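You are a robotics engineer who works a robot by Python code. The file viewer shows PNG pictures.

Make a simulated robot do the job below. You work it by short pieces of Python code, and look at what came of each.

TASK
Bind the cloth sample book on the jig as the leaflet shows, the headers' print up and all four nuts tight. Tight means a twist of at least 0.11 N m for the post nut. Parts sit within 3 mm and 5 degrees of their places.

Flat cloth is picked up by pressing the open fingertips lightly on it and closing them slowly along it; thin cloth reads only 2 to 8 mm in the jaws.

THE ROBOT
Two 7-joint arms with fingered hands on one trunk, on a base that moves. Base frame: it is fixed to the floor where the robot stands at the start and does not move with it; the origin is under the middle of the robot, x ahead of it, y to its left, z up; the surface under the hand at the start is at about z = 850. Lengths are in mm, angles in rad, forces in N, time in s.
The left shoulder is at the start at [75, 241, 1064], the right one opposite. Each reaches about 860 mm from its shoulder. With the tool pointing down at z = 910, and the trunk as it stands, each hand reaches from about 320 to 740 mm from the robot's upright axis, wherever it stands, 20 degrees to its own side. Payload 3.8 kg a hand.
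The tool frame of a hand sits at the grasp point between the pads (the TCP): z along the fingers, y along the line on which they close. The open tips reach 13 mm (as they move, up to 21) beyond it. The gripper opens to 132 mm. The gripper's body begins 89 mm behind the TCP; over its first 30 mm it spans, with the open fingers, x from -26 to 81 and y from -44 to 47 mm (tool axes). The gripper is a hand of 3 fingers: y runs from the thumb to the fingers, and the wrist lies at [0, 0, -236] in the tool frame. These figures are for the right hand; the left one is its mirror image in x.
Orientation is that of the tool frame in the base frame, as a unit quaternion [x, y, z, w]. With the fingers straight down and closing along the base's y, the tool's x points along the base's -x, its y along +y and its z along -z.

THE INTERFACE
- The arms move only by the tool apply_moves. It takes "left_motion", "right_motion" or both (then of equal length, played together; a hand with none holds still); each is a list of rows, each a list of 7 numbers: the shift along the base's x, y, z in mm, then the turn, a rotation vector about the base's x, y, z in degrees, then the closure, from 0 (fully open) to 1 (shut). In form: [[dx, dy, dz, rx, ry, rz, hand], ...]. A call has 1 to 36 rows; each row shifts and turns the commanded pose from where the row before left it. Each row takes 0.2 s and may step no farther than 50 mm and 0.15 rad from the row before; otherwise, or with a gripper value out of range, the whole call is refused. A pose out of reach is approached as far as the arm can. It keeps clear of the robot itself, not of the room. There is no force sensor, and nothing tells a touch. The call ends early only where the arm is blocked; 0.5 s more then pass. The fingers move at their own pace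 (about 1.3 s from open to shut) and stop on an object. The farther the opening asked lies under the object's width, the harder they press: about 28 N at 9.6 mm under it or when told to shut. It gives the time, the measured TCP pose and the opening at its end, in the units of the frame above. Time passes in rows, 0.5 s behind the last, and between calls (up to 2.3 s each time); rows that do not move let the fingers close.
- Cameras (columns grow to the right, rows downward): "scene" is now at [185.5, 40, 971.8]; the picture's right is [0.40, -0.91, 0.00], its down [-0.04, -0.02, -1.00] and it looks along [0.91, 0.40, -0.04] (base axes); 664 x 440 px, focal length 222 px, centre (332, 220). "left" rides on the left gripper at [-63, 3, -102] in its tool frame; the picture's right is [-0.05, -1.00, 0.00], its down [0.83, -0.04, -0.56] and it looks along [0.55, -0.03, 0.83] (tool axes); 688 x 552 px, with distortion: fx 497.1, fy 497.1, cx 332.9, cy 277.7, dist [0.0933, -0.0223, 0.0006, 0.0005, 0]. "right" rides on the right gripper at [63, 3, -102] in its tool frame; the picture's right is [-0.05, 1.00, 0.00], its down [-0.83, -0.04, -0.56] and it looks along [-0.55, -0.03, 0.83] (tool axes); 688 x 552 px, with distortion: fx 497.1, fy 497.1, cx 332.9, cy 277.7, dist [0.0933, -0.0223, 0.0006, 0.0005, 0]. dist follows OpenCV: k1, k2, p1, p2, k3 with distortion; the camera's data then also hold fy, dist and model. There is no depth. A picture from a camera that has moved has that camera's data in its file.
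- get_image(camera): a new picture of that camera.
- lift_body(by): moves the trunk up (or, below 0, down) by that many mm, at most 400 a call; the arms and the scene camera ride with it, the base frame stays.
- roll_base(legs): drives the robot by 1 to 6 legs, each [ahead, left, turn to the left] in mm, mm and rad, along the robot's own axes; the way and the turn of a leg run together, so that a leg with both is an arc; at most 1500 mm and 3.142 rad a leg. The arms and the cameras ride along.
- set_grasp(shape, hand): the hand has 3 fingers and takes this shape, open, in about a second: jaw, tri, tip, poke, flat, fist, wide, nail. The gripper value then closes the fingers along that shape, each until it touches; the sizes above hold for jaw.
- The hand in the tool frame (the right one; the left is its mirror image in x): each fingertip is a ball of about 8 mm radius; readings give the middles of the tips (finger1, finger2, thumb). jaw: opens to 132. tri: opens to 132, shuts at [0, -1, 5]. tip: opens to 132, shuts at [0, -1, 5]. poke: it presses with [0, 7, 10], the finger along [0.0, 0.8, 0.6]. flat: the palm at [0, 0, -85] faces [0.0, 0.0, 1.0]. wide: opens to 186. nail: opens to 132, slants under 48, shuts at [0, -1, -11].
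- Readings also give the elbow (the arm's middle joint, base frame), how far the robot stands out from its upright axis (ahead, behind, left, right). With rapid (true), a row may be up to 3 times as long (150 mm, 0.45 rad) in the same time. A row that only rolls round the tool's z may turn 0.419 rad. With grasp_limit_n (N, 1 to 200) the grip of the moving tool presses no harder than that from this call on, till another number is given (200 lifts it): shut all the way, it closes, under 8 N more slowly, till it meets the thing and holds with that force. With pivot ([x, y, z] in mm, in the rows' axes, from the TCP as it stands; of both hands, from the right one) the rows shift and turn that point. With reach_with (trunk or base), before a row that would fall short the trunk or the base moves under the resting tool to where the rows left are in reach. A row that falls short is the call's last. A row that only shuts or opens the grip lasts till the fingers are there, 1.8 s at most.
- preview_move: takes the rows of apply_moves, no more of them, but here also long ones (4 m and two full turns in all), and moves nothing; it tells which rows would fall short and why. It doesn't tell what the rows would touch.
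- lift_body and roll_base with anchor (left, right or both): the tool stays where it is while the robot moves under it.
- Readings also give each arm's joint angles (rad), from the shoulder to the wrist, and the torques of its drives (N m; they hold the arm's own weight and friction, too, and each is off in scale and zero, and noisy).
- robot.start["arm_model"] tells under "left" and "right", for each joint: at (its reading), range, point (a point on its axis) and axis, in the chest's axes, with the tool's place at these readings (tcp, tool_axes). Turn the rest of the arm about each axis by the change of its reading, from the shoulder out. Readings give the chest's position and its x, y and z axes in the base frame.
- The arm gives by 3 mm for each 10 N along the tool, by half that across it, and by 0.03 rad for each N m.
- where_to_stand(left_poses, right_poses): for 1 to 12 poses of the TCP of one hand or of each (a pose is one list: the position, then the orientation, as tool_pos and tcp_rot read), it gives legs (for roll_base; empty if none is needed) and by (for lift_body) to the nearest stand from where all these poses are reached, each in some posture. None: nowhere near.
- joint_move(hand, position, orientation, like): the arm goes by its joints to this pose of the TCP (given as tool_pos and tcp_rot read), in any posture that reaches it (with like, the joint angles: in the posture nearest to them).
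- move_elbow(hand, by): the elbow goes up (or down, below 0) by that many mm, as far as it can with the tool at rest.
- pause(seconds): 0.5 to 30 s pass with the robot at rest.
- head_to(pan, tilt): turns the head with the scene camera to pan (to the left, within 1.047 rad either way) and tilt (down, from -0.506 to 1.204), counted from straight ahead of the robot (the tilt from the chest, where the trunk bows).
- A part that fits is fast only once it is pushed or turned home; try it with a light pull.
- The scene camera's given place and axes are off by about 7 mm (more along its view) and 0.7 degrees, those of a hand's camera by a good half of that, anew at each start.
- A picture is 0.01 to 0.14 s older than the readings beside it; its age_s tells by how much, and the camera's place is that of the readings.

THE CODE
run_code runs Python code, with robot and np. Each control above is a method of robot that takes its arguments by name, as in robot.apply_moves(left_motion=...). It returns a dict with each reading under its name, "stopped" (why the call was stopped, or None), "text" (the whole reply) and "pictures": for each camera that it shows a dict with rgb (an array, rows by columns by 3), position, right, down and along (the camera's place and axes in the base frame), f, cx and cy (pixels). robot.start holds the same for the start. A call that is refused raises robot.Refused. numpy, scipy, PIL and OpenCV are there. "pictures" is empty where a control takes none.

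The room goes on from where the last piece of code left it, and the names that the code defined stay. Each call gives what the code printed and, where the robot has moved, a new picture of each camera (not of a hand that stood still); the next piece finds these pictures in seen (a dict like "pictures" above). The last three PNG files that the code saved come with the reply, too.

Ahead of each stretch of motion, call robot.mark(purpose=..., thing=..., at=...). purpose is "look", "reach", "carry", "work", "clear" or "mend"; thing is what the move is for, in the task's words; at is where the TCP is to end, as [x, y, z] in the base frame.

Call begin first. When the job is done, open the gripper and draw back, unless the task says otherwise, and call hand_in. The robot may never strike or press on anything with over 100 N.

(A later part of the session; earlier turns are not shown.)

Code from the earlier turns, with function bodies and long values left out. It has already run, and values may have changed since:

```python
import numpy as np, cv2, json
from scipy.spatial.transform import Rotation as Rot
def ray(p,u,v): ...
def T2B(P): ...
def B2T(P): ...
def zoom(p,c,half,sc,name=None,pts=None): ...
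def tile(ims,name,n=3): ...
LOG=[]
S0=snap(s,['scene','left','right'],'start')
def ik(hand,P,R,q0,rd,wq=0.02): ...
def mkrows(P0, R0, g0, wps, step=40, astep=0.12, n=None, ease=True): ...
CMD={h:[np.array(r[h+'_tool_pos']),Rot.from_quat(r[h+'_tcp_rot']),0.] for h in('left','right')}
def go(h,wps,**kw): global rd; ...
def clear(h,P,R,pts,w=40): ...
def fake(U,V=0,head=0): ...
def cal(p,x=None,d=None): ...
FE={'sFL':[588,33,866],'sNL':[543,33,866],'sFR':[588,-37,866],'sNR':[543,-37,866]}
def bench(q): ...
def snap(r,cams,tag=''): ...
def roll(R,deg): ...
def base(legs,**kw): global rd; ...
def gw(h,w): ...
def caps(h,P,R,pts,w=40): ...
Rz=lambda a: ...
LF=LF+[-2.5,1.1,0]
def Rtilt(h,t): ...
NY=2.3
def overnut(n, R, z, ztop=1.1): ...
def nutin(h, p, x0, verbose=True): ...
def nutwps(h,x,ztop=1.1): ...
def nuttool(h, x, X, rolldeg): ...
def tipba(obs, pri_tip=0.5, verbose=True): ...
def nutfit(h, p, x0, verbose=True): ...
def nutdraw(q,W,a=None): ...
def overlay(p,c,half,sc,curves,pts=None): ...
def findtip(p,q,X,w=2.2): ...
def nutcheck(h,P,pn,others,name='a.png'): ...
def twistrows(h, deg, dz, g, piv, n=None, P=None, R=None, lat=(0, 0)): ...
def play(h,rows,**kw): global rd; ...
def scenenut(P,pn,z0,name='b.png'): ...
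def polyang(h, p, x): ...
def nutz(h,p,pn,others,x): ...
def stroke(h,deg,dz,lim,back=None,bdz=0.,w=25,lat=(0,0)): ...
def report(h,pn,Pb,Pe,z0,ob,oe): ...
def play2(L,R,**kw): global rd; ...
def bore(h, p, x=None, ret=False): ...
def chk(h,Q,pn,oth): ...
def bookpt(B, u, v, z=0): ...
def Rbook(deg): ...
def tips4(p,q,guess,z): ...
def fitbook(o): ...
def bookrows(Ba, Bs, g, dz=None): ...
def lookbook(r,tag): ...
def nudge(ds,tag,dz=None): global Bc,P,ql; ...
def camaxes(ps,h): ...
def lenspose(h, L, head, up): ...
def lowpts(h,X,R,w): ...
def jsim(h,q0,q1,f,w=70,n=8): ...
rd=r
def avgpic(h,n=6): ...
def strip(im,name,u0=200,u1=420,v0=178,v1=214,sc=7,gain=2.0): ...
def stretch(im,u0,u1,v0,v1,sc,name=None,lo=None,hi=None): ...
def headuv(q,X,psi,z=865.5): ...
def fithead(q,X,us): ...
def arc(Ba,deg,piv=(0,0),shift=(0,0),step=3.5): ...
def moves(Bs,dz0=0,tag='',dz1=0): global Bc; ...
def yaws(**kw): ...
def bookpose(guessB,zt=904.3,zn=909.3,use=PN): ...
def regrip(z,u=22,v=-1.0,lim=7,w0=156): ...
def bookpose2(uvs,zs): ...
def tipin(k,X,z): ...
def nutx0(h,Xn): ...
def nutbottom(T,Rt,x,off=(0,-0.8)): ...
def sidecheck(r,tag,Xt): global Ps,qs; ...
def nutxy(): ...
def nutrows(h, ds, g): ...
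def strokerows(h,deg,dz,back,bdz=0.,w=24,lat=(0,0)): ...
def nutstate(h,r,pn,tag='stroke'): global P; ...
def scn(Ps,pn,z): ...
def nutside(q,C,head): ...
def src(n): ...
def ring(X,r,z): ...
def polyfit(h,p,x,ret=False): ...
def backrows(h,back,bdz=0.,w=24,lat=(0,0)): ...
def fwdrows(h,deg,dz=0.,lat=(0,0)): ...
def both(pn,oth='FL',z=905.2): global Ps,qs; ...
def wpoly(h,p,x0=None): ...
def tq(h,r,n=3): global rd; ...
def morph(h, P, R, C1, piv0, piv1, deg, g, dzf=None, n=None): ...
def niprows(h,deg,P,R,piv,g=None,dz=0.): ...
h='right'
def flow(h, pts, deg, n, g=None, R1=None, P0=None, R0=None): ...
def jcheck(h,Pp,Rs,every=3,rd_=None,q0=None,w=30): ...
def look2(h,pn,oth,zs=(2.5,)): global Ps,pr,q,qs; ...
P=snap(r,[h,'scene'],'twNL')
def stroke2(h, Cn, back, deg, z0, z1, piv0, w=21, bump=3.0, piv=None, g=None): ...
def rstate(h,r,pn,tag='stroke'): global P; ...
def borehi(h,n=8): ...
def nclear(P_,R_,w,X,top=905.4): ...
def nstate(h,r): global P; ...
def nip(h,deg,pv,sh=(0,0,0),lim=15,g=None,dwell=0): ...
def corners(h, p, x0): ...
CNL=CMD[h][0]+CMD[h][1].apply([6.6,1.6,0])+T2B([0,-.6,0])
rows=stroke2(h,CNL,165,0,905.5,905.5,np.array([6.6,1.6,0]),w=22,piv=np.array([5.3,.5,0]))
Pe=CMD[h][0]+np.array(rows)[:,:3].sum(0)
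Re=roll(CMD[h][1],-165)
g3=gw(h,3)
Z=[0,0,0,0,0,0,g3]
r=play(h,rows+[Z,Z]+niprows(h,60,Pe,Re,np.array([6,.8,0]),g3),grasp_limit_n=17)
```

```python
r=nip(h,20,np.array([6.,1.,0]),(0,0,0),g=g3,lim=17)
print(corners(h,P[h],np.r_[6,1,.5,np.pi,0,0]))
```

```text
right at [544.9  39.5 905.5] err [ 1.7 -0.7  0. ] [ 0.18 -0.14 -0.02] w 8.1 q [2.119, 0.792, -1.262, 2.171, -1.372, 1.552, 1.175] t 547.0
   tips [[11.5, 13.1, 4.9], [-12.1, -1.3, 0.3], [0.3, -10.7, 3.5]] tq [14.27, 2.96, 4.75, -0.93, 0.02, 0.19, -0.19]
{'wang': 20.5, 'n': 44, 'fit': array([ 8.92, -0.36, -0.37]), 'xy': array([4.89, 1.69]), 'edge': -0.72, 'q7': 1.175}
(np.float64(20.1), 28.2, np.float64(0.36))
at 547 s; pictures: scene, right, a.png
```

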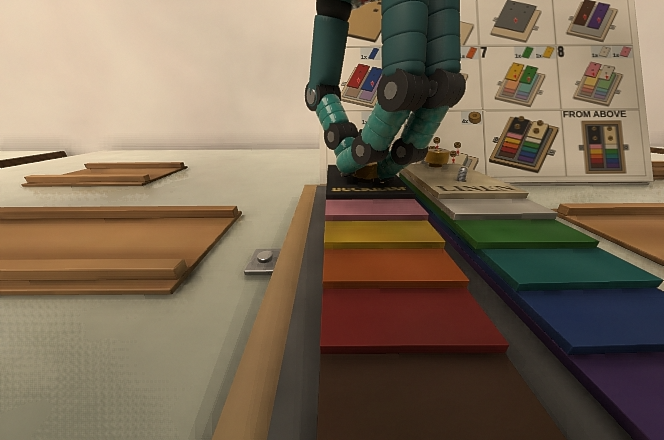

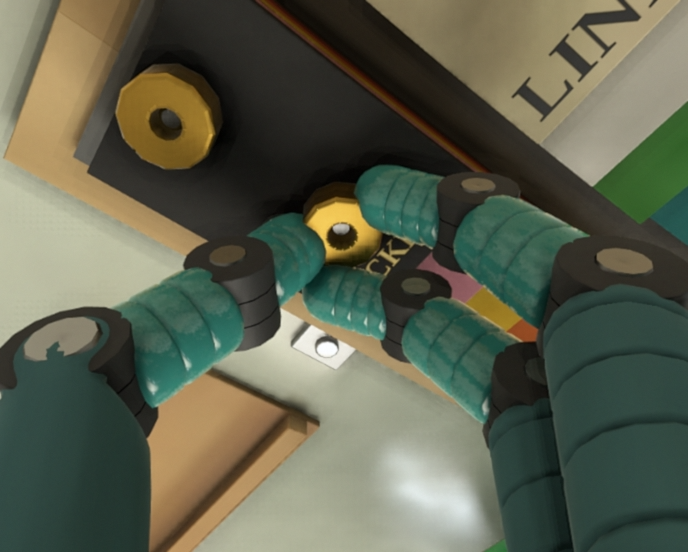

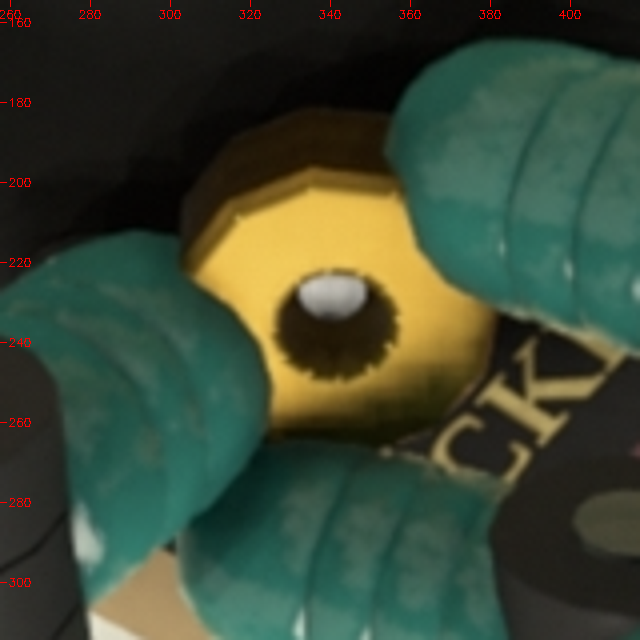

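```python
r=nip(h,25,np.array([5.5,1.3,0]),(-.6,0,0),g=gw(h,0),lim=22,dwell=2)
print(corners(h,P[h],np.r_[5.5,1.5,.5,np.pi,0,0]))
```

```text
right at [547.2  42.8 907.4] err [1.9 1.6 1.9] [-0.09 -0.07  0.09] w 5.8 q [2.14, 0.792, -1.285, 2.162, -1.363, 1.534, 1.604] t 548.2
   tips [[11.5, 13.1, 4.9], [-12.1, -5.7, -1.2], [0.0, -10.6, 3.4]] tq [14.08, 3.29, 4.52, -0.93, 0.4, 0.39, -0.08]
{'wang': 2.2, 'n': 68, 'fit': array([ 8.91,  0.44, -0.56]), 'xy': array([5.71, 1.42]), 'edge': -1.77, 'q7': 1.604}
(np.float64(15.3), 28.5, np.float64(0.36))
at 548 s; pictures: scene, right, a.png
```

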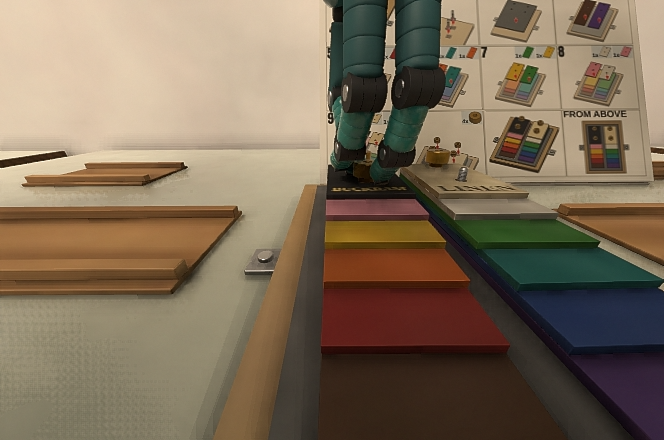

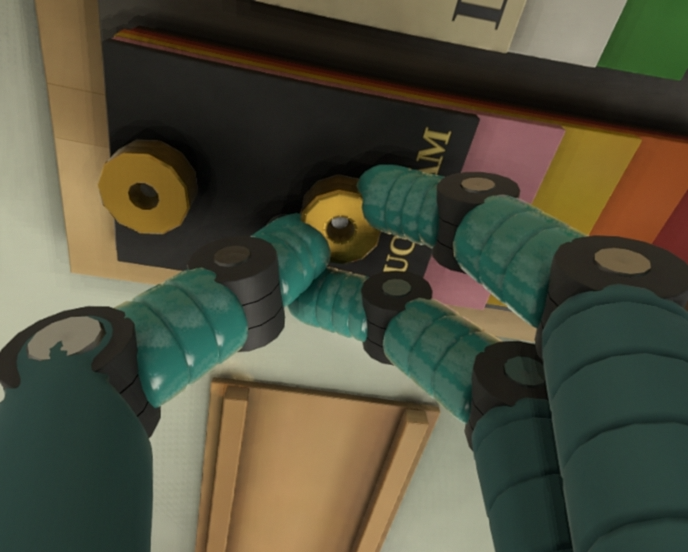

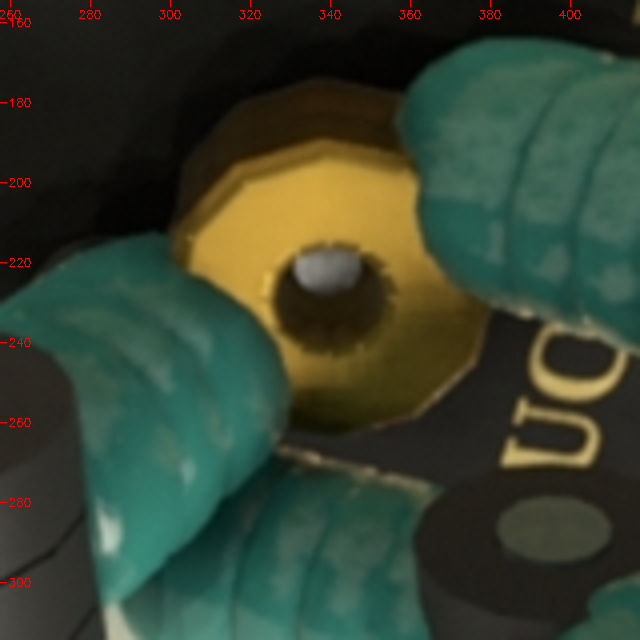

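```python
print(FE['nutR2'],np.round(LF,0) if isinstance(LF,np.ndarray) else LF);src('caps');print(B2T(rd['chest position']),B2T(rd['right_elbow']))
q0=np.array(rd['right_joint angles'])
for V in(59,-20,-60,-100,-130,-170):
    f_=fake(202,V);print('--- base V',V)
    q=q0.copy();R_=CMD[h][1]
    for P_ in([600,-200,960],[700,-400,960],[800,-420,940],[894,-405,900],[894,-405,864]):
        q,e,ea,pts=ik(h,T2B(P_),R_,q,f_)
    print('nut',q.round(2),round(e,1),'elb',pts[3].round(),'wr',pts[5].round(),clear(h,T2B(P_),R_,pts,30))
    q=q0.copy();q,e,ea,pts=ik(h,T2B([546,-34.5,906]),R_,q,f_);print('NR ',q.round(2),round(e,1),'elb',pts[3].round(),'wr',pts[5].round(),clear(h,T2B([546,-34.5,906]),R_,pts,30))
```

```text
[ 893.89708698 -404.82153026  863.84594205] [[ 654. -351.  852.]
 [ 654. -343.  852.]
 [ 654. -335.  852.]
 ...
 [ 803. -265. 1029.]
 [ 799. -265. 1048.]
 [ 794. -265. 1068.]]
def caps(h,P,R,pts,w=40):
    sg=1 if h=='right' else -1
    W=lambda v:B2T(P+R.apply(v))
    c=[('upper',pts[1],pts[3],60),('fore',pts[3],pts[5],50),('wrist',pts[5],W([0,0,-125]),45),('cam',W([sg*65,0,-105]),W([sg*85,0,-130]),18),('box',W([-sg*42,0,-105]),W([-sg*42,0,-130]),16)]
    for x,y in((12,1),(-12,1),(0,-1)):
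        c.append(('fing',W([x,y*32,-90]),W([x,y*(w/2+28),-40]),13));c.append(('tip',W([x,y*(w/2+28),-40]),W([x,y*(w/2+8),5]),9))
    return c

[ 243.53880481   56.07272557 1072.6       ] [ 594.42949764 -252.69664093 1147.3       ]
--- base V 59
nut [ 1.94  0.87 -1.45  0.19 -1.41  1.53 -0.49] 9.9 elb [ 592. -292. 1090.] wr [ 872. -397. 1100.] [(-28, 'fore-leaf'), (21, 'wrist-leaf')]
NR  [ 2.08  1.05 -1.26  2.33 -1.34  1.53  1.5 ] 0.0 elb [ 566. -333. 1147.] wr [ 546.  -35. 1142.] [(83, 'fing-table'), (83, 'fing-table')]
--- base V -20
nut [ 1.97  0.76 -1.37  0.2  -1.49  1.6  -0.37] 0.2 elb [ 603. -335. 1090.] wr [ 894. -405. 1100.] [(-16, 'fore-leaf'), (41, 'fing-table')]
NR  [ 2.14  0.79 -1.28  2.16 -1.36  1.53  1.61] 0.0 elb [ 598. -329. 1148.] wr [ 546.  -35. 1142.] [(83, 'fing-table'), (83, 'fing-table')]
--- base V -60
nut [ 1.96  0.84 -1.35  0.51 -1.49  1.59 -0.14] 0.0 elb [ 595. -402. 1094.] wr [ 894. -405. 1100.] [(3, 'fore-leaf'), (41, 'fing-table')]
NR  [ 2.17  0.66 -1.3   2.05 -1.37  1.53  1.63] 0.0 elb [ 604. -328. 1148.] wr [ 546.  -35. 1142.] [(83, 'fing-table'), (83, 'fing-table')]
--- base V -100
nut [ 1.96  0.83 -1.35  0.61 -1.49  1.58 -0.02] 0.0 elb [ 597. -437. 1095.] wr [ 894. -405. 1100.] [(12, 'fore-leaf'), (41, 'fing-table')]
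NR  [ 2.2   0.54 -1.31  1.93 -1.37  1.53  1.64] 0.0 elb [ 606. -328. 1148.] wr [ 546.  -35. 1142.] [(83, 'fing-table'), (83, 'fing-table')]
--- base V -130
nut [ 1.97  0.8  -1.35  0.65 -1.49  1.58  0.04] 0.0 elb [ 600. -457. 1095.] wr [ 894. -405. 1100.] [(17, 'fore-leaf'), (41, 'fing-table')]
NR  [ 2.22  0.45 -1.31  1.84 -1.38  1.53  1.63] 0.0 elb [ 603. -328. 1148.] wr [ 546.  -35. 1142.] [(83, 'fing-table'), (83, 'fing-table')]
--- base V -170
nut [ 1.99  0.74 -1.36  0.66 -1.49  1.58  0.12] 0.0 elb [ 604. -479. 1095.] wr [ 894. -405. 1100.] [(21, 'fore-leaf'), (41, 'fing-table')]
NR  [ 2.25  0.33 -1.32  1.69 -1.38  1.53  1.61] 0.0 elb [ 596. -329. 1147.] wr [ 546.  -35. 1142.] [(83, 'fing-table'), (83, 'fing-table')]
at 548 s; pictures: none, as the robot has not moved
```

```python
B=[]
for v in LOG:
    if 'rd' in v and 'robot x, y, heading' in v['rd']:
        b=v['rd']['robot x, y, heading'];e=tuple(np.round(B2T([b[0],b[1],0])[:2]/3)*3)+(round(b[2],2),)
        if not B or B[-1][1]!=e: B.append((v['rd']['clock'],e,v['rd']['stands out']))
for b in B: print(b[0],[float(x) for x in b[1]],b[2])
sc=[v for v in LOG if v.get('cam')=='scene' and v.get('tag')!='avg'];print(len(sc),[(i,v['tag'],v['rd']['clock'] if 'rd' in v else None) for i,v in enumerate(sc[:12])])
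tile([v['rgb'] for v in sc[:4]],'a.png',2)
```

```text
0.0 [-0.0, 3.0, -0.0] [446.0, 280.0, 604.0, 297.0]
6.2 [192.0, -3.0, 0.4] [446.0, 280.0, 604.0, 297.0]
78.3 [141.0, 0.0, 0.41] [498.0, 280.0, 609.0, 598.0]
216.8 [204.0, -36.0, 0.4] [654.0, 280.0, 479.0, 575.0]
218.7 [204.0, -33.0, 0.4] [726.0, 280.0, 403.0, 482.0]
296.5 [207.0, -33.0, 0.4] [453.0, 280.0, 436.0, 606.0]
298.5 [207.0, -36.0, 0.4] [457.0, 280.0, 426.0, 607.0]
302.7 [204.0, -33.0, 0.4] [453.0, 280.0, 435.0, 606.0]
305.0 [207.0, -36.0, 0.4] [458.0, 280.0, 426.0, 607.0]
311.5 [204.0, -33.0, 0.4] [456.0, 280.0, 428.0, 606.0]
332.9 [96.0, -33.0, 0.4] [493.0, 280.0, 388.0, 606.0]
387.3 [201.0, 60.0, 0.4] [673.0, 280.0, 466.0, 620.0]
148 [(0, 'start', 0.0), (1, 'stand1', 6.2), (2, 'look', 10.5), (3, 'tip', 11.4), (4, 'jm', 17.5), (5, 'preB', 20.1), (6, 'pan', None), (7, 'pan', None), (8, 'liftB', 25.3), (9, 'overFR', 28.9), (10, 'obsFR', 31.5), (11, 'obsFR2', 32.4)]
at 548 s; pictures: a.png
```

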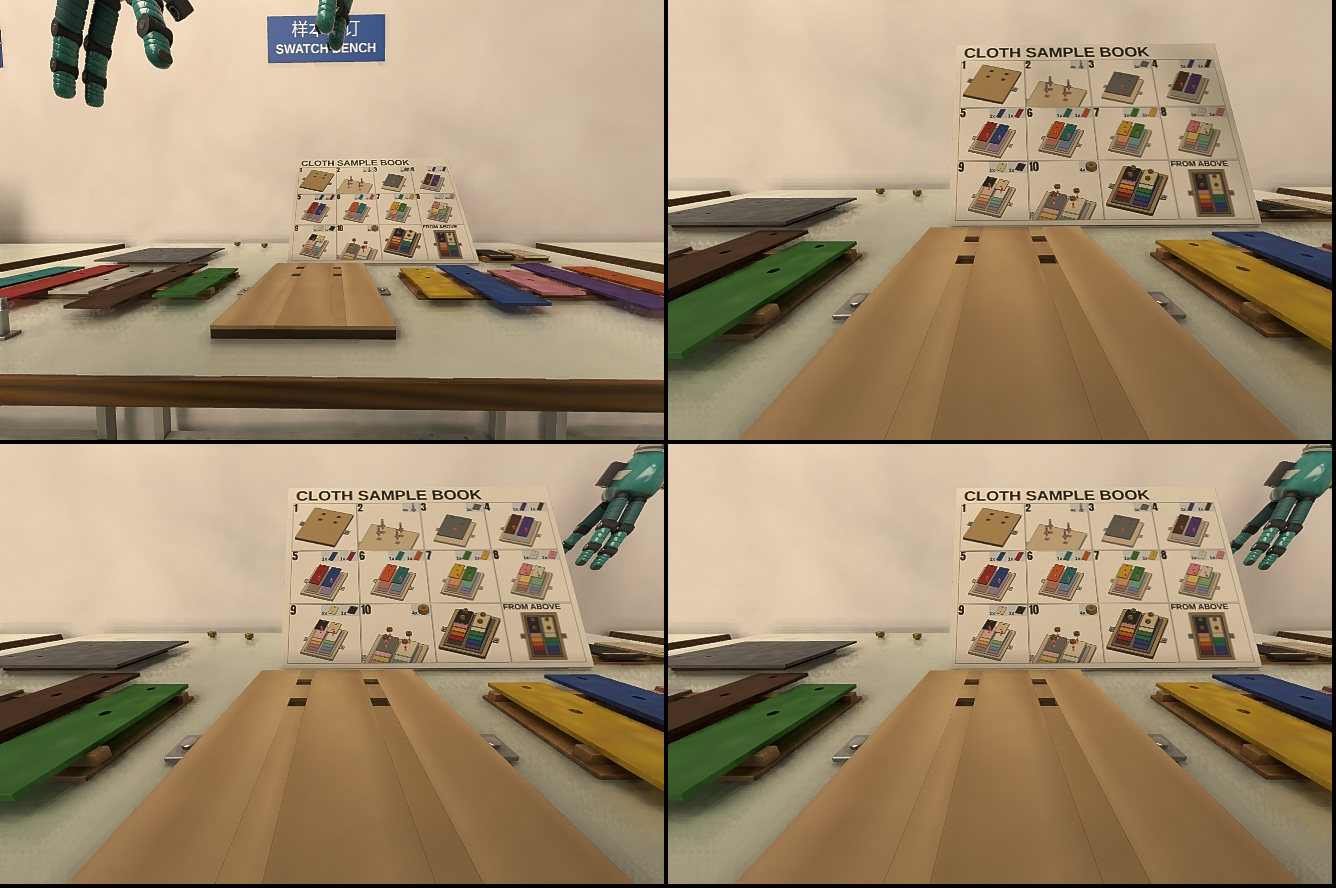

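```python
p0=sc[0];b0=bench(cal(p0));print(b0['position'].round(),b0['along'].round(2))
a=dict(p0);a['rgb']=np.clip(255*(p0['rgb']/255.)**.7,0,255).astype(np.uint8)
tile([zoom(a,(140,410),(70,30),8),zoom(a,(530,410),(70,30),8)],'a.png',1)
for u in(96,116,152,170,497,515,552,570):
    d=ray(b0,u,425);print(u,[(U,round(float(b0['position'][1]+d[1]*(U-b0['position'][0])/d[0])),round(float(b0['position'][2]+d[2]*(U-b0['position'][0])/d[0]))) for U in(400,500,700,950)])
tile([S0['left']['rgb'],S0['right']['rgb']],'b.png',2)
print([(v['tag'],v['rd']['clock'],v['rd']['stopped']) for v in LOG if 'rd' in v and v['rd'].get('stopped')][:6])
```

```text
[175. -30. 976.] [ 1.    0.01 -0.05]
96 [(400, 227, 743), (500, 342, 639), (700, 571, 432), (950, 857, 173)]
116 [(400, 205, 743), (500, 310, 640), (700, 520, 433), (950, 782, 174)]
152 [(400, 166, 744), (500, 254, 640), (700, 428, 433), (950, 647, 175)]
170 [(400, 147, 744), (500, 225, 640), (700, 383, 434), (950, 580, 176)]
497 [(400, -201, 747), (500, -277, 645), (700, -430, 441), (950, -620, 186)]
515 [(400, -220, 747), (500, -305, 645), (700, -474, 441), (950, -685, 186)]
552 [(400, -259, 747), (500, -360, 645), (700, -564, 442), (950, -818, 187)]
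570 [(400, -277, 747), (500, -387, 646), (700, -607, 442), (950, -882, 188)]
[('standNuts', 216.8, 'stopped in leg 1: the robot was blocked; the commanded pose is now the measured one'), ('standNuts', 216.8, 'stopped in leg 1: the robot was blocked; the commanded pose is now the measured one'), ('standNuts', 216.8, 'stopped in leg 1: the robot was blocked; the commanded pose is now the measured one')]
at 548 s; pictures: a.png, b.png
```

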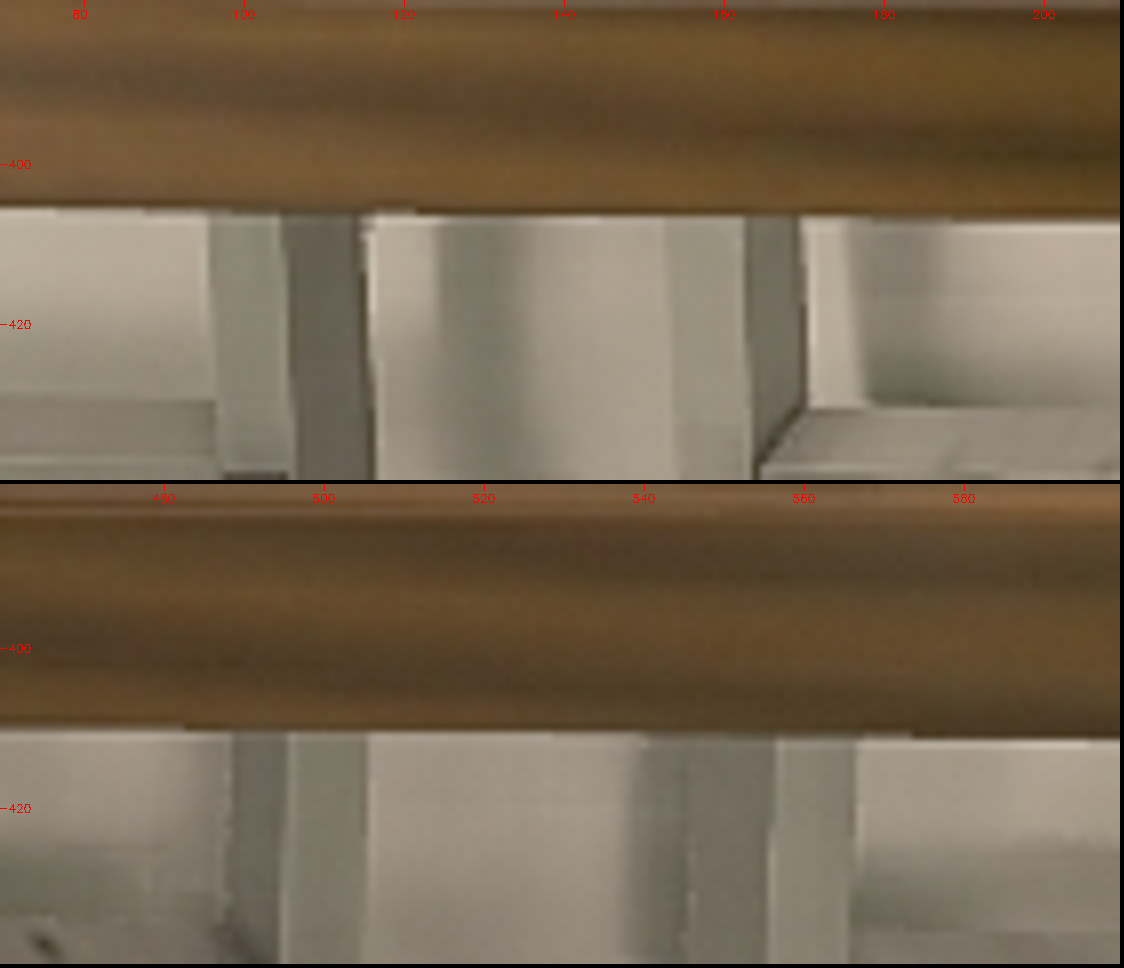

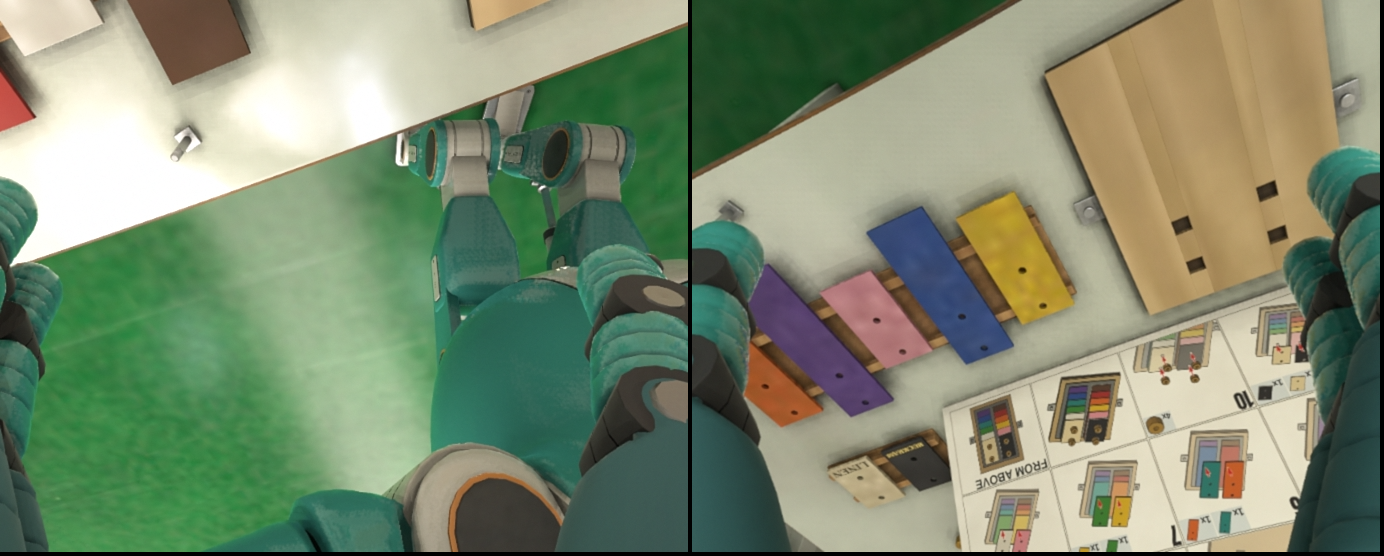

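```python
Pc=B2T(CMD[h][0]);robot.mark(purpose="clear",thing="nut on the near left post (let go)",at=[float(v) for v in T2B(Pc+[0,-20,55])])
rows=[[0,0,0,0,0,0,gw(h,w)] for w in(7,13,19,23,23)]
mv,_,_=mkrows(CMD[h][0],CMD[h][1],gw(h,23),[(Pc+[0,0,14],None,None,9),(Pc+[0,-4,34],None,gw(h,26),16),(Pc+[5,-30,55],None,gw(h,27),22)])
r=play(h,rows+mv)
P=snap(r,[h],'offNL');both('NL','FL')
```

```text
right at [550.6  10.4 962.1] err [ 0.4 -0.9  1.6] [ 0.07 -0.09 -0.02] w 27.2 q [2.218, 0.923, -1.204, 2.166, -1.21, 1.6, 1.524] t 551.4
   tips [[11.6, 21.1, 4.3], [-12.3, 21.9, 4.6], [-0.4, -22.3, 4.0]] tq [12.61, 2.16, 5.15, -2.03, 0.07, 0.14, -0.28]
at 551 s; pictures: scene, right, b.png
```

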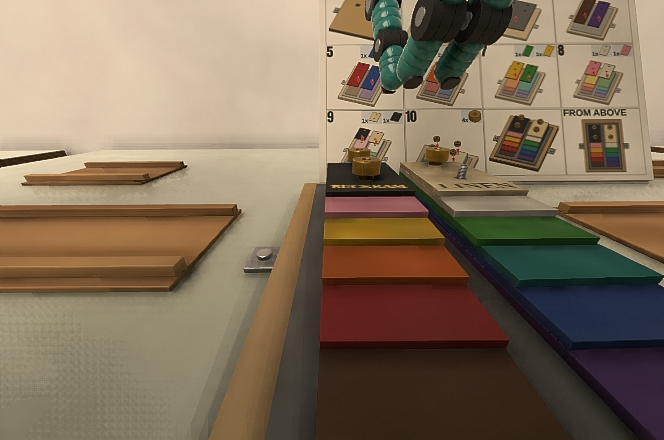

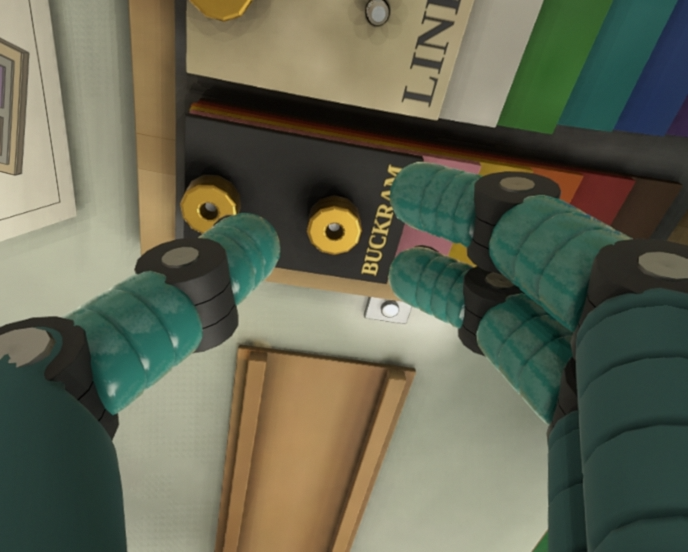

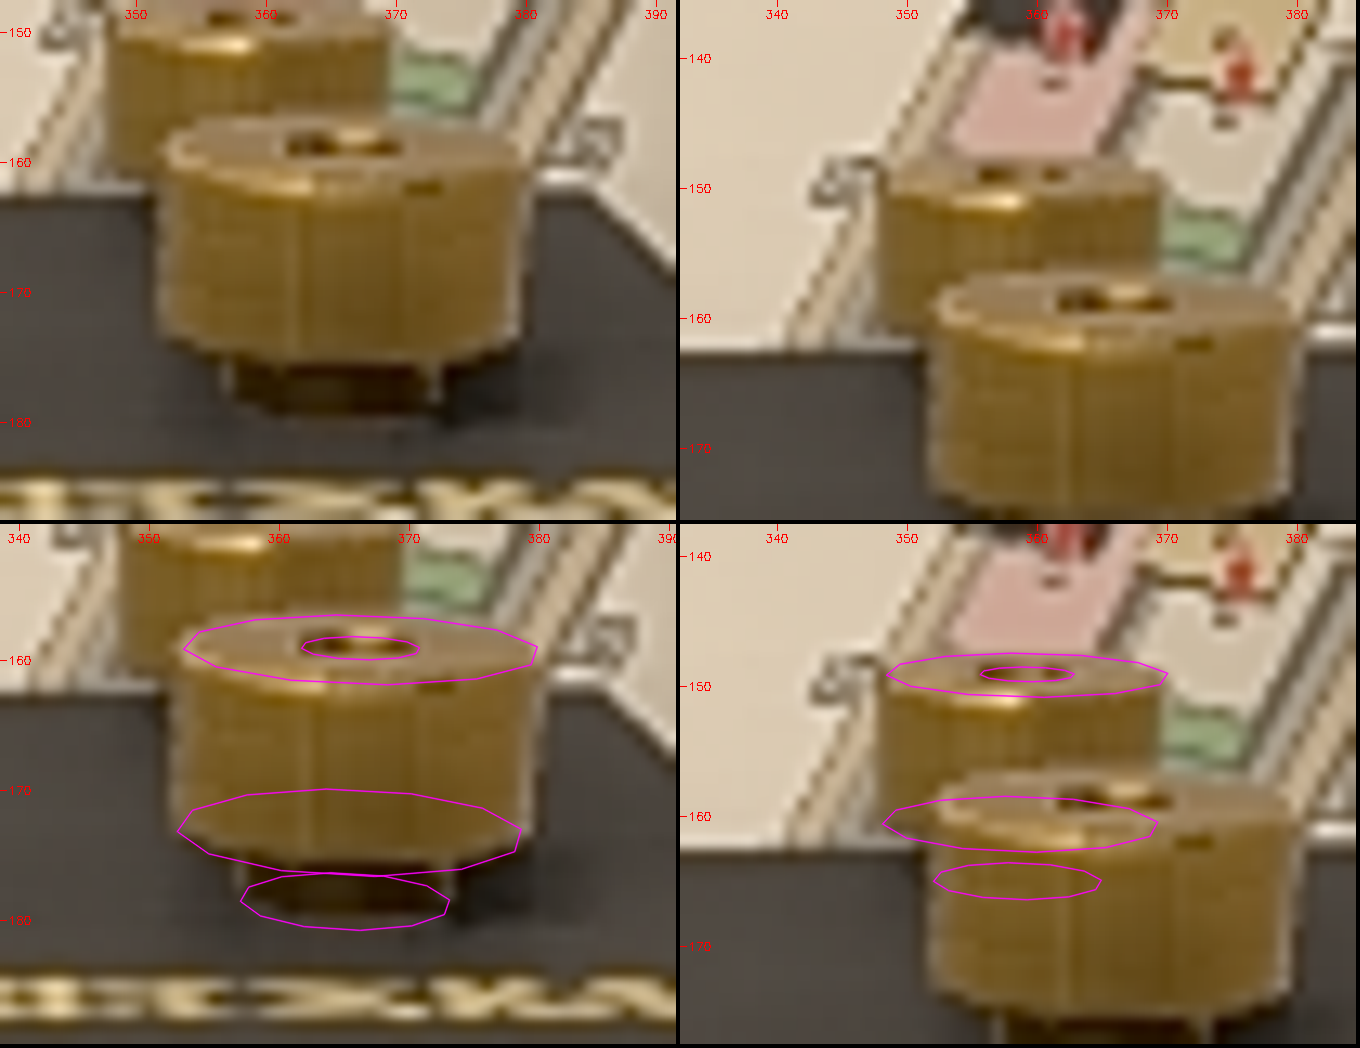

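```python
robot.mark(purpose="reach",thing="last nut on the table",at=[float(v) for v in T2B(FE['nutR2'])])
r=base([[-2,-189,0]])
P=snap(r,['scene',h],'standR');print(r['right_joint angles'],B2T(r['right_elbow']),B2T(r['left_tool_pos']))
```

```text
left at [526.3 202.8 983.7] err [ 0.5 -0.1 -0.4] [ 0.32 -0.04 -0.35] w 27.2 q [1.862, 2.011, -0.983, 2.346, 2.073, -1.658, -2.105] t 554.0
right at [ 549.  -175.9  962. ] err [ 0.3 -0.2  0.5] [-0.09 -0.07 -0.06] w 27.2 q [2.218, 0.922, -1.206, 2.164, -1.21, 1.602, 1.525] t 554.0
base [ 199.5 -130.2    0. ] 0.406
[2.218, 0.922, -1.206, 2.164, -1.21, 1.602, 1.525] [ 573.5003252  -471.99317474 1181.3       ] [526.2789095  202.83557235 983.7       ]
at 554 s; pictures: scene, right, left
```

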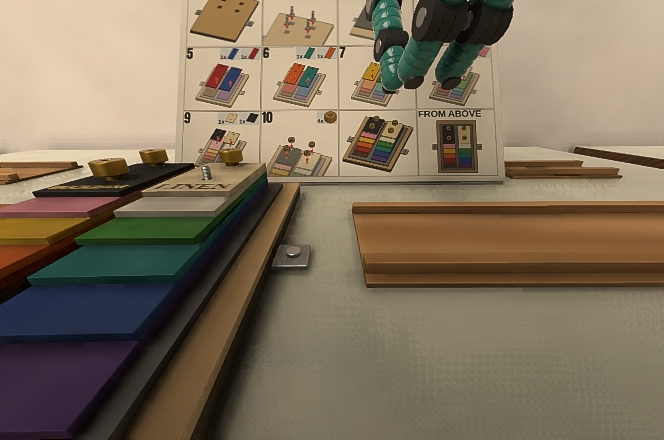

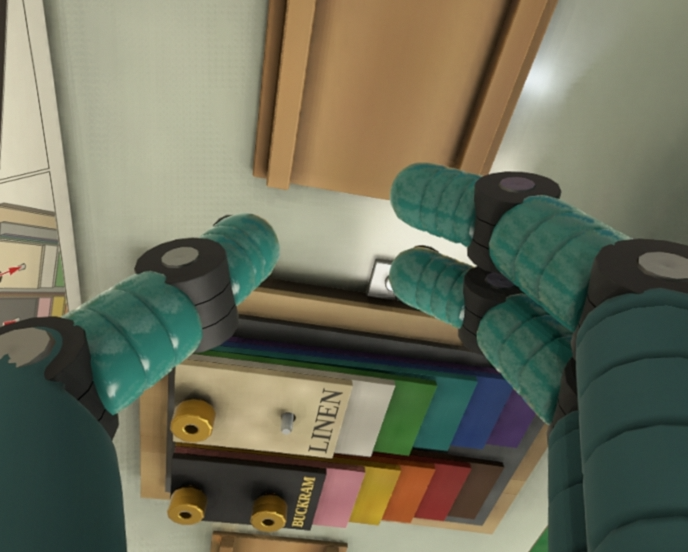

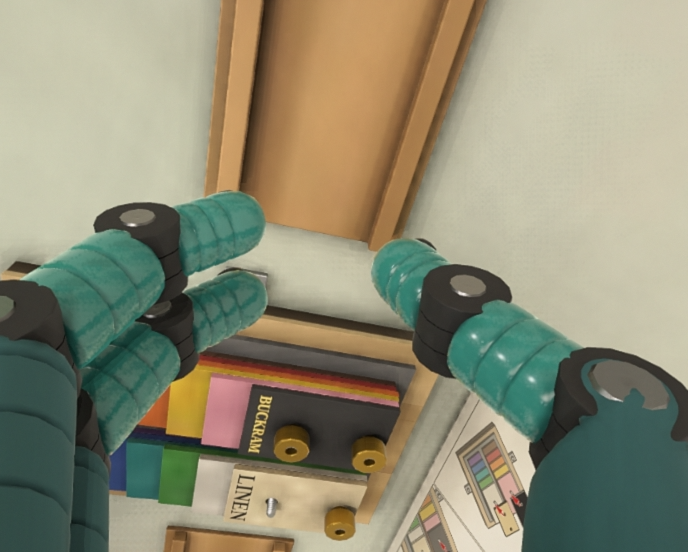

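```python
Rp=roll(CMD[h][1],-75);Ph=overnut('nutR2',Rp,24,0.3);print(Ph,B2T(Rp.apply([1,0,0])))
rows,Pp,Rs=flow(h,[[585,-340,968],[680,-440,965],[810,-448,945],[880,-425,915],Ph],-75,19,g=gw(h,27))
jcheck(h,Pp,Rs,1);print(np.abs(np.array(rows)).max(0));print(robot.preview_move(right_motion=rows)['text'])
print(LF[np.argsort(-(LF[:,2]-2*LF[:,1]))[:3]])
```

```text
[ 893.95294524 -402.52220866  888.14594205] [ 0.99970505 -0.0242862  -0.        ]
0 [ 549. -176.  961.] [ 2.22  0.92 -1.21  2.16 -1.21  1.6   1.52] 0.0 0.0 elb [ 577. -473. 1179.] [(118, 'tip-leaf'), (122, 'fing-leaf')]
1 [ 549. -188.  962.] [ 2.2   0.96 -1.2   2.19 -1.21  1.61  1.48] 0.0 0.0 elb [ 572. -486. 1177.] [(118, 'tip-leaf'), (122, 'fing-leaf')]
2 [ 551. -214.  964.] [ 2.18  1.05 -1.17  2.23 -1.19  1.62  1.37] 0.0 0.0 elb [ 561. -512. 1174.] [(118, 'tip-leaf'), (122, 'fing-leaf')]
3 [ 556. -248.  966.] [ 2.14  1.16 -1.14  2.26 -1.18  1.64  1.22] 0.0 0.0 elb [ 542. -545. 1170.] [(115, 'tip-leaf'), (120, 'fing-leaf')]
4 [ 564. -279.  967.] [ 2.1   1.27 -1.12  2.27 -1.18  1.66  1.05] 0.0 0.0 elb [ 521. -573. 1166.] [(110, 'tip-leaf'), (115, 'fing-leaf')]
5 [ 573. -309.  968.] [ 2.06  1.36 -1.1   2.26 -1.18  1.67  0.86] 0.0 0.0 elb [ 500. -596. 1163.] [(103, 'tip-leaf'), (109, 'fing-leaf')]
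6 [ 584. -337.  968.] [ 2.02  1.44 -1.09  2.24 -1.19  1.68  0.68] 0.0 0.0 elb [ 480. -614. 1161.] [(95, 'tip-leaf'), (102, 'fing-leaf')]
7 [ 598. -365.  968.] [ 1.98  1.51 -1.09  2.2  -1.2   1.69  0.48] 0.0 0.0 elb [ 462. -628. 1159.] [(84, 'tip-leaf'), (92, 'fing-leaf')]
8 [ 618. -395.  967.] [ 1.95  1.56 -1.09  2.12 -1.23  1.7   0.28] 0.0 0.0 elb [ 449. -637. 1157.] [(73, 'tip-leaf'), (77, 'fing-leaf')]
9 [ 643. -421.  967.] [ 1.92  1.57 -1.1   2.01 -1.26  1.71  0.08] 0.0 0.0 elb [ 445. -640. 1154.] [(66, 'fing-leaf'), (68, 'tip-leaf')]
10 [ 670. -437.  965.] [ 1.91  1.55 -1.11  1.9  -1.3   1.72 -0.09] 0.0 0.0 elb [ 453. -636. 1150.] [(59, 'fing-leaf'), (63, 'tip-leaf')]
11 [ 697. -442.  964.] [ 1.91  1.49 -1.12  1.79 -1.33  1.73 -0.23] 0.0 0.0 elb [ 469. -627. 1145.] [(48, 'fing-leaf'), (52, 'tip-leaf')]
12 [ 729. -445.  960.] [ 1.92  1.41 -1.14  1.65 -1.38  1.74 -0.37] 0.0 0.0 elb [ 488. -613. 1140.] [(43, 'fing-leaf'), (47, 'tip-leaf')]
13 [ 762. -447.  955.] [ 1.93  1.33 -1.16  1.49 -1.42  1.75 -0.53] 0.0 0.0 elb [ 509. -596. 1134.] [(49, 'fing-leaf'), (54, 'tip-leaf')]
14 [ 796. -448.  948.] [ 1.95  1.23 -1.18  1.32 -1.46  1.75 -0.69] 0.0 0.0 elb [ 530. -574. 1130.] [(52, 'wrist-leaf'), (59, 'fing-leaf')]
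15 [ 827. -446.  941.] [ 1.97  1.13 -1.2   1.13 -1.5   1.74 -0.85] 0.0 0.0 elb [ 551. -549. 1125.] [(51, 'wrist-leaf'), (60, 'fore-leaf')]
16 [ 858. -437.  929.] [ 1.99  1.   -1.22  0.91 -1.54  1.72 -1.03] 0.0 0.0 elb [ 573. -513. 1120.] [(46, 'wrist-leaf'), (50, 'fore-leaf')]
17 [ 881. -424.  914.] [ 2.    0.88 -1.24  0.71 -1.56  1.69 -1.18] 0.0 0.0 elb [ 589. -477. 1113.] [(34, 'fore-leaf'), (44, 'wrist-leaf')]
18 [ 891. -410.  897.] [ 2.    0.81 -1.25  0.62 -1.57  1.67 -1.27] 0.0 0.0 elb [ 597. -456. 1106.] [(18, 'fore-leaf'), (36, 'cam-wall')]
19 [ 894. -403.  888.] [ 1.99  0.78 -1.26  0.59 -1.58  1.65 -1.29] 0.0 0.0 elb [ 599. -448. 1101.] [(11, 'fore-leaf'), (33, 'cam-wall')]
[33.01393281 28.50304027 16.57914443  0.          0.          4.36046512  0.79545455]
every row is in reach
right fingertips at the last pose, as now bent (base frame): [[999.0, -30.0, 883.0], [977.0, -39.0, 883.0], [971.0, 7.0, 884.0]]
[[ 829.5        -350.9        1122.        ]
 [ 825.01282051 -350.9        1115.07692308]
 [ 820.52564103 -350.9        1108.15384615]]
at 554 s; pictures: scene
```

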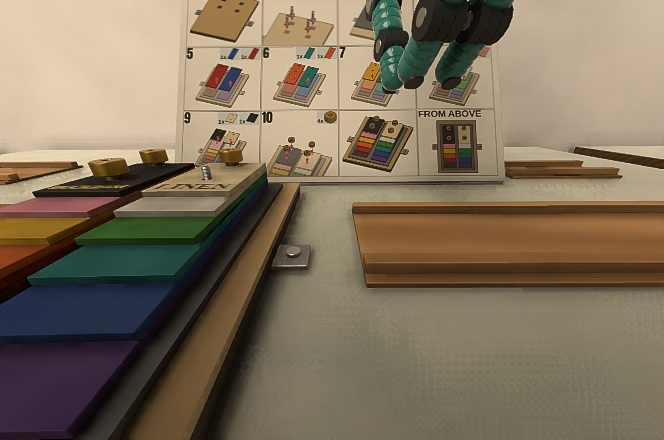

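```python
print(FE['nutR1'])
for v in LOG:
    if v.get('cam')=='right' and 'rd' in v and 150<v['rd']['clock']<228 and v['tag']!='avg':
        d=v['rd'];Pt=np.array(d['right_tool_pos']);Rt=Rot.from_quat(d['right_tcp_rot']);q_,e,ea,pts=ik(h,Pt,Rt,np.array(d['right_joint angles']),d)
        if B2T(Pt)[0]>650: print(v['tag'],d['clock'],B2T(Pt).round(),q_.round(2),pts[3].round(),pts[5].round(),clear(h,Pt,Rt,pts,30))
for lean in(0,3,6,10):
    R_=Rot.from_rotvec(T2B([np.radians(lean),0,0]))*Rp;q_,e,ea,pts=ik(h,T2B([894,-403,864]),R_,np.array([1.99,.78,-1.26,.59,-1.58,1.65,-1.29]),rd);print(lean,q_.round(2),round(e,1),pts[3].round(),pts[5].round(),clear(h,T2B([894,-403,864]),R_,pts,30))
cands=[v for v in LOG if v.get('cam')=='scene' and v.get('tag') in('look','tip','jm','preB','liftB')]
tile([v['rgb'] for v in cands[:4]],'a.png',2)
```

```text
[ 897.67713709 -454.15633922  863.84594205]
hoverwhite 187.6 [ 722. -489.  890.] [ 1.86  1.42 -1.37  1.09  1.75 -1.56 -1.47] [ 424. -487. 1125.] [ 723. -489. 1127.] [(67, 'fing-table'), (67, 'fing-table')]
alignwhite 189.0 [ 721. -488.  870.] [ 1.81  1.42 -1.37  1.11  1.75 -1.52 -1.46] [ 423. -488. 1118.] [ 722. -488. 1106.] [(47, 'fing-table'), (47, 'fing-table')]
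inwhite 190.1 [ 721. -488.  869.] [ 1.81  1.42 -1.37  1.11  1.75 -1.52 -1.46] [ 423. -488. 1117.] [ 722. -489. 1105.] [(46, 'fing-table'), (46, 'fing-table')]
relwhite 191.1 [ 722. -489.  881.] [ 1.83  1.42 -1.36  1.09  1.75 -1.55 -1.47] [ 424. -487. 1121.] [ 723. -489. 1117.] [(58, 'fing-table'), (58, 'fing-table')]
hovblack 201.2 [ 720. -413.  891.] [ 1.81  1.39 -1.25  1.3   1.69 -1.59 -2.8 ] [ 430. -482. 1118.] [ 720. -412. 1127.] [(14, 'box-leaf'), (25, 'wrist-leaf')]
atblack 202.3 [ 723. -417.  868.] [ 1.77  1.38 -1.25  1.29  1.68 -1.55 -2.81] [ 431. -481. 1108.] [ 723. -415. 1104.] [(9, 'box-leaf'), (23, 'wrist-leaf')]
liftblack 203.8 [ 723. -418.  878.] [ 1.78  1.38 -1.24  1.29  1.68 -1.57 -2.82] [ 430. -482. 1112.] [ 722. -417. 1114.] [(12, 'box-leaf'), (26, 'wrist-leaf')]
preNuts 213.7 [ 679. -447.  924.] [ 1.87  1.56 -1.31  1.43  1.77 -1.61 -1.26] [ 387. -508. 1144.] [ 680. -448. 1161.] [(48, 'fing-leaf'), (52, 'tip-leaf')]
standNuts 216.8 [ 748. -482.  926.] [ 1.87  1.56 -1.3   1.42  1.77 -1.61 -1.27] [ 456. -542. 1144.] [ 748. -483. 1162.] [(75, 'fing-leaf'), (79, 'fing-leaf')]
hovNut1 218.7 [ 896. -455.  886.] [ 1.94  0.93 -1.29  0.42  1.61 -1.57 -1.66] [ 589. -400. 1103.] [ 882. -457. 1122.] [(43, 'fore-leaf'), (62, 'fing-table')]
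atNut1 219.9 [ 898. -456.  866.] [ 1.9   0.92 -1.28  0.42  1.6  -1.54 -1.66] [ 590. -400. 1092.] [ 883. -456. 1101.] [(39, 'fore-leaf'), (42, 'fing-table')]
liftNut1 222.2 [ 897. -457.  878.] [ 1.92  0.94 -1.27  0.43  1.6  -1.56 -1.65] [ 589. -402. 1099.] [ 882. -458. 1114.] [(43, 'fore-leaf'), (54, 'fing-table')]
0 [ 1.95  0.78 -1.26  0.61 -1.58  1.61 -1.29] 0.0 [ 599. -451. 1089.] [ 894. -403. 1100.] [(14, 'fore-leaf'), (33, 'cam-wall')]
3 [ 1.94  0.79 -1.23  0.6  -1.55  1.61 -1.31] 0.0 [ 598. -455. 1087.] [ 894. -415. 1100.] [(24, 'fore-leaf'), (33, 'cam-wall')]
6 [ 1.93  0.8  -1.21  0.58 -1.52  1.6  -1.34] 0.0 [ 597. -459. 1085.] [ 894. -428. 1099.] [(33, 'cam-wall'), (35, 'fore-leaf')]
10 [ 1.92  0.81 -1.17  0.55 -1.48  1.6  -1.38] 0.0 [ 596. -462. 1082.] [ 894. -444. 1097.] [(33, 'fing-table'), (33, 'fing-table')]
at 554 s; pictures: a.png
```

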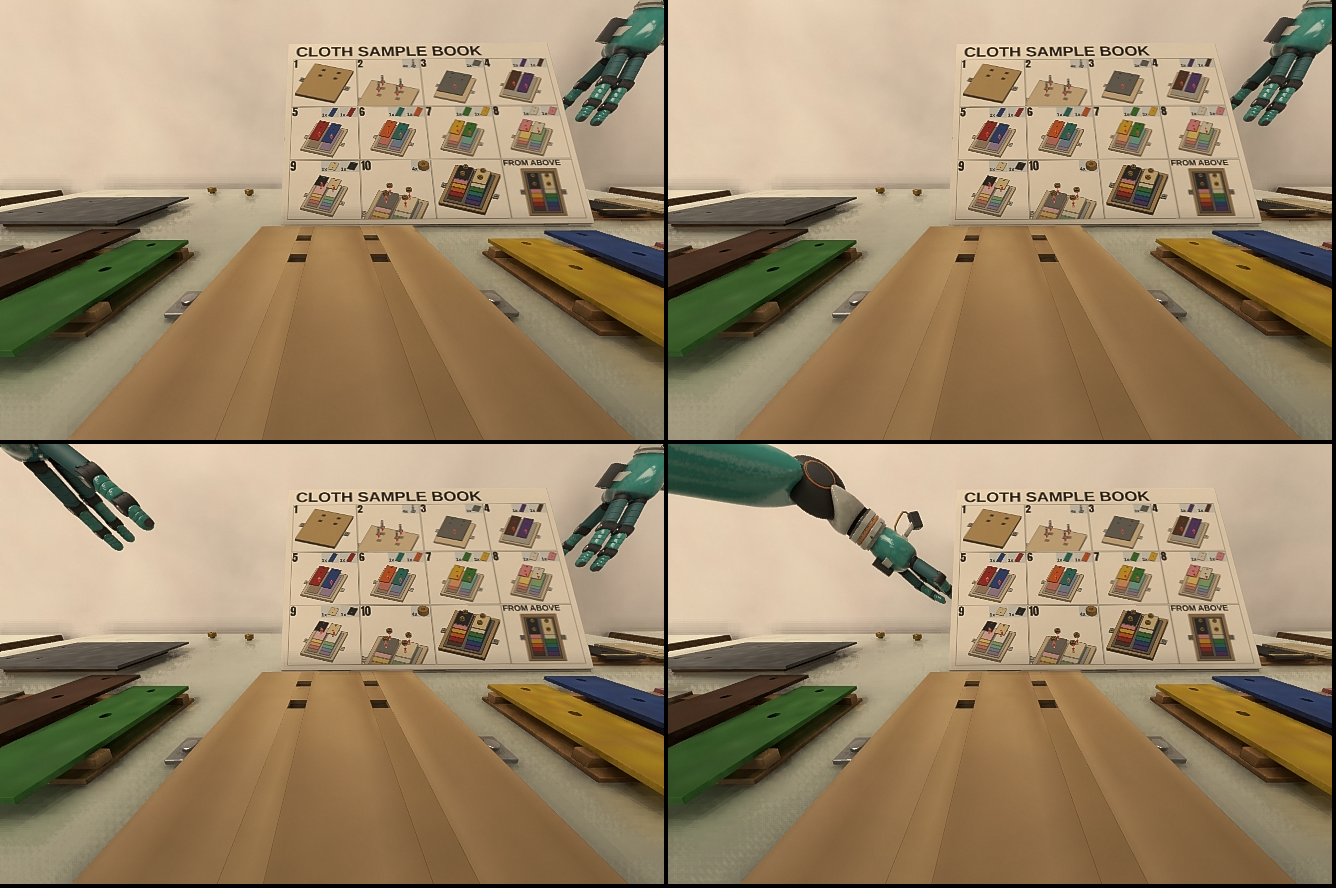

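```python
Ph=overnut('nutR2',Rp,24,0.3)+[0,-7,0]
rows,Pp,Rs=flow(h,[[585,-340,968],[680,-440,965],[810,-450,945],[880,-430,915],Ph],-75,19,g=gw(h,27))
r=play(h,rows)
P=snap(r,[h],'hovNut2');d=r;q_,e,ea,pts=ik(h,np.array(d['right_tool_pos']),CMD[h][1],np.array(d['right_joint angles']),d);print(B2T(r['right_elbow']),pts[3].round(),clear(h,CMD[h][0],CMD[h][1],pts,30))
x0=nutx0(h,FE['nutR2']);print(x0.round(2));x=nutin(h,P[h],x0);print(polyfit(h,P[h],x))
```

```text
right at [ 892.7 -410.3  889.2] err [-1.3 -0.8  1.1] [-0.2   0.16 -0.2 ] w 27.2 q [1.991, 0.796, -1.222, 0.604, -1.604, 1.67, -1.297] t 558.2
   tips [[11.6, 21.1, 4.3], [-12.3, 21.9, 4.6], [-0.4, -22.3, 4.0]] tq [20.05, 4.82, 3.07, -0.33, -0.08, -0.16, -0.25]
[ 598.91469425 -453.01951284 1097.9       ] [ 598. -455. 1097.] [(18, 'fore-leaf'), (33, 'cam-wall')]
[-0.17 -4.7  24.3   3.14  0.    0.  ]
right nut in tool [ 1.51 -5.05 24.3 ] r 3.38 e 0.04
(np.float64(13.1), 240, array([9.  , 0.09, 0.52]), np.float64(0.11))
at 558 s; pictures: scene, right
```

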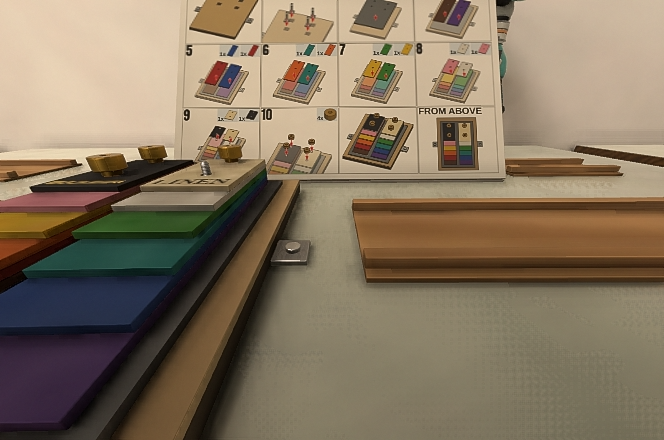

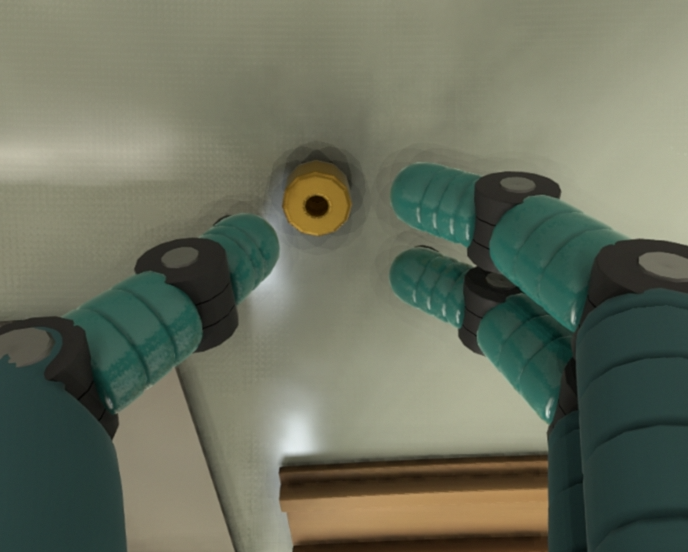

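```python
x=nutin(h,P[h],np.r_[1.1,-5.05,25,np.pi,0,0]);wps=nutwps(h,x,0.3)
r=go(h,wps)
P=snap(r,[h],'atNut2');pr=dict(P[h]);pr['rgb']=np.clip(avgpic(h,4),0,255).astype(np.uint8)
for z in(-.8,.2,1.2):
    xx=nutin(h,pr,np.r_[-.6*z,NY,z,np.pi,0,0]);print(z,polyfit(h,pr,xx))
print(r['right_joint torques'],B2T(r['right_elbow']))
```

```text
right nut in tool [ 1.17 -5.09 25.  ] r 3.4 e 0.04
right shift [  1.35   7.36 -24.7 ]
right at [ 894.6 -402.2  864.3] err [-0.7  0.   0.9] [-0.22  0.05 -0.2 ] w 27.3 q [1.958, 0.773, -1.225, 0.602, -1.607, 1.628, -1.286] t 559.4
right nut in tool [-0.34  2.72 -0.8 ] r 3.35 e 0.05
-0.8 (np.float64(14.0), 240, array([ 8.75, -0.18,  0.15]), np.float64(0.078))
right nut in tool [-0.95  2.72  0.2 ] r 3.39 e 0.05
0.2 (np.float64(14.1), 240, array([ 8.82, -0.17,  0.19]), np.float64(0.078))
right nut in tool [-1.56  2.73  1.2 ] r 3.42 e 0.05
1.2 (np.float64(14.3), 240, array([ 8.9 , -0.18,  0.2 ]), np.float64(0.081))
[18.58, 5.15, 2.96, 0.23, 0.0, -0.13, -0.35] [ 601.08451608 -447.74771303 1084.4       ]
at 559 s; pictures: scene, right
```

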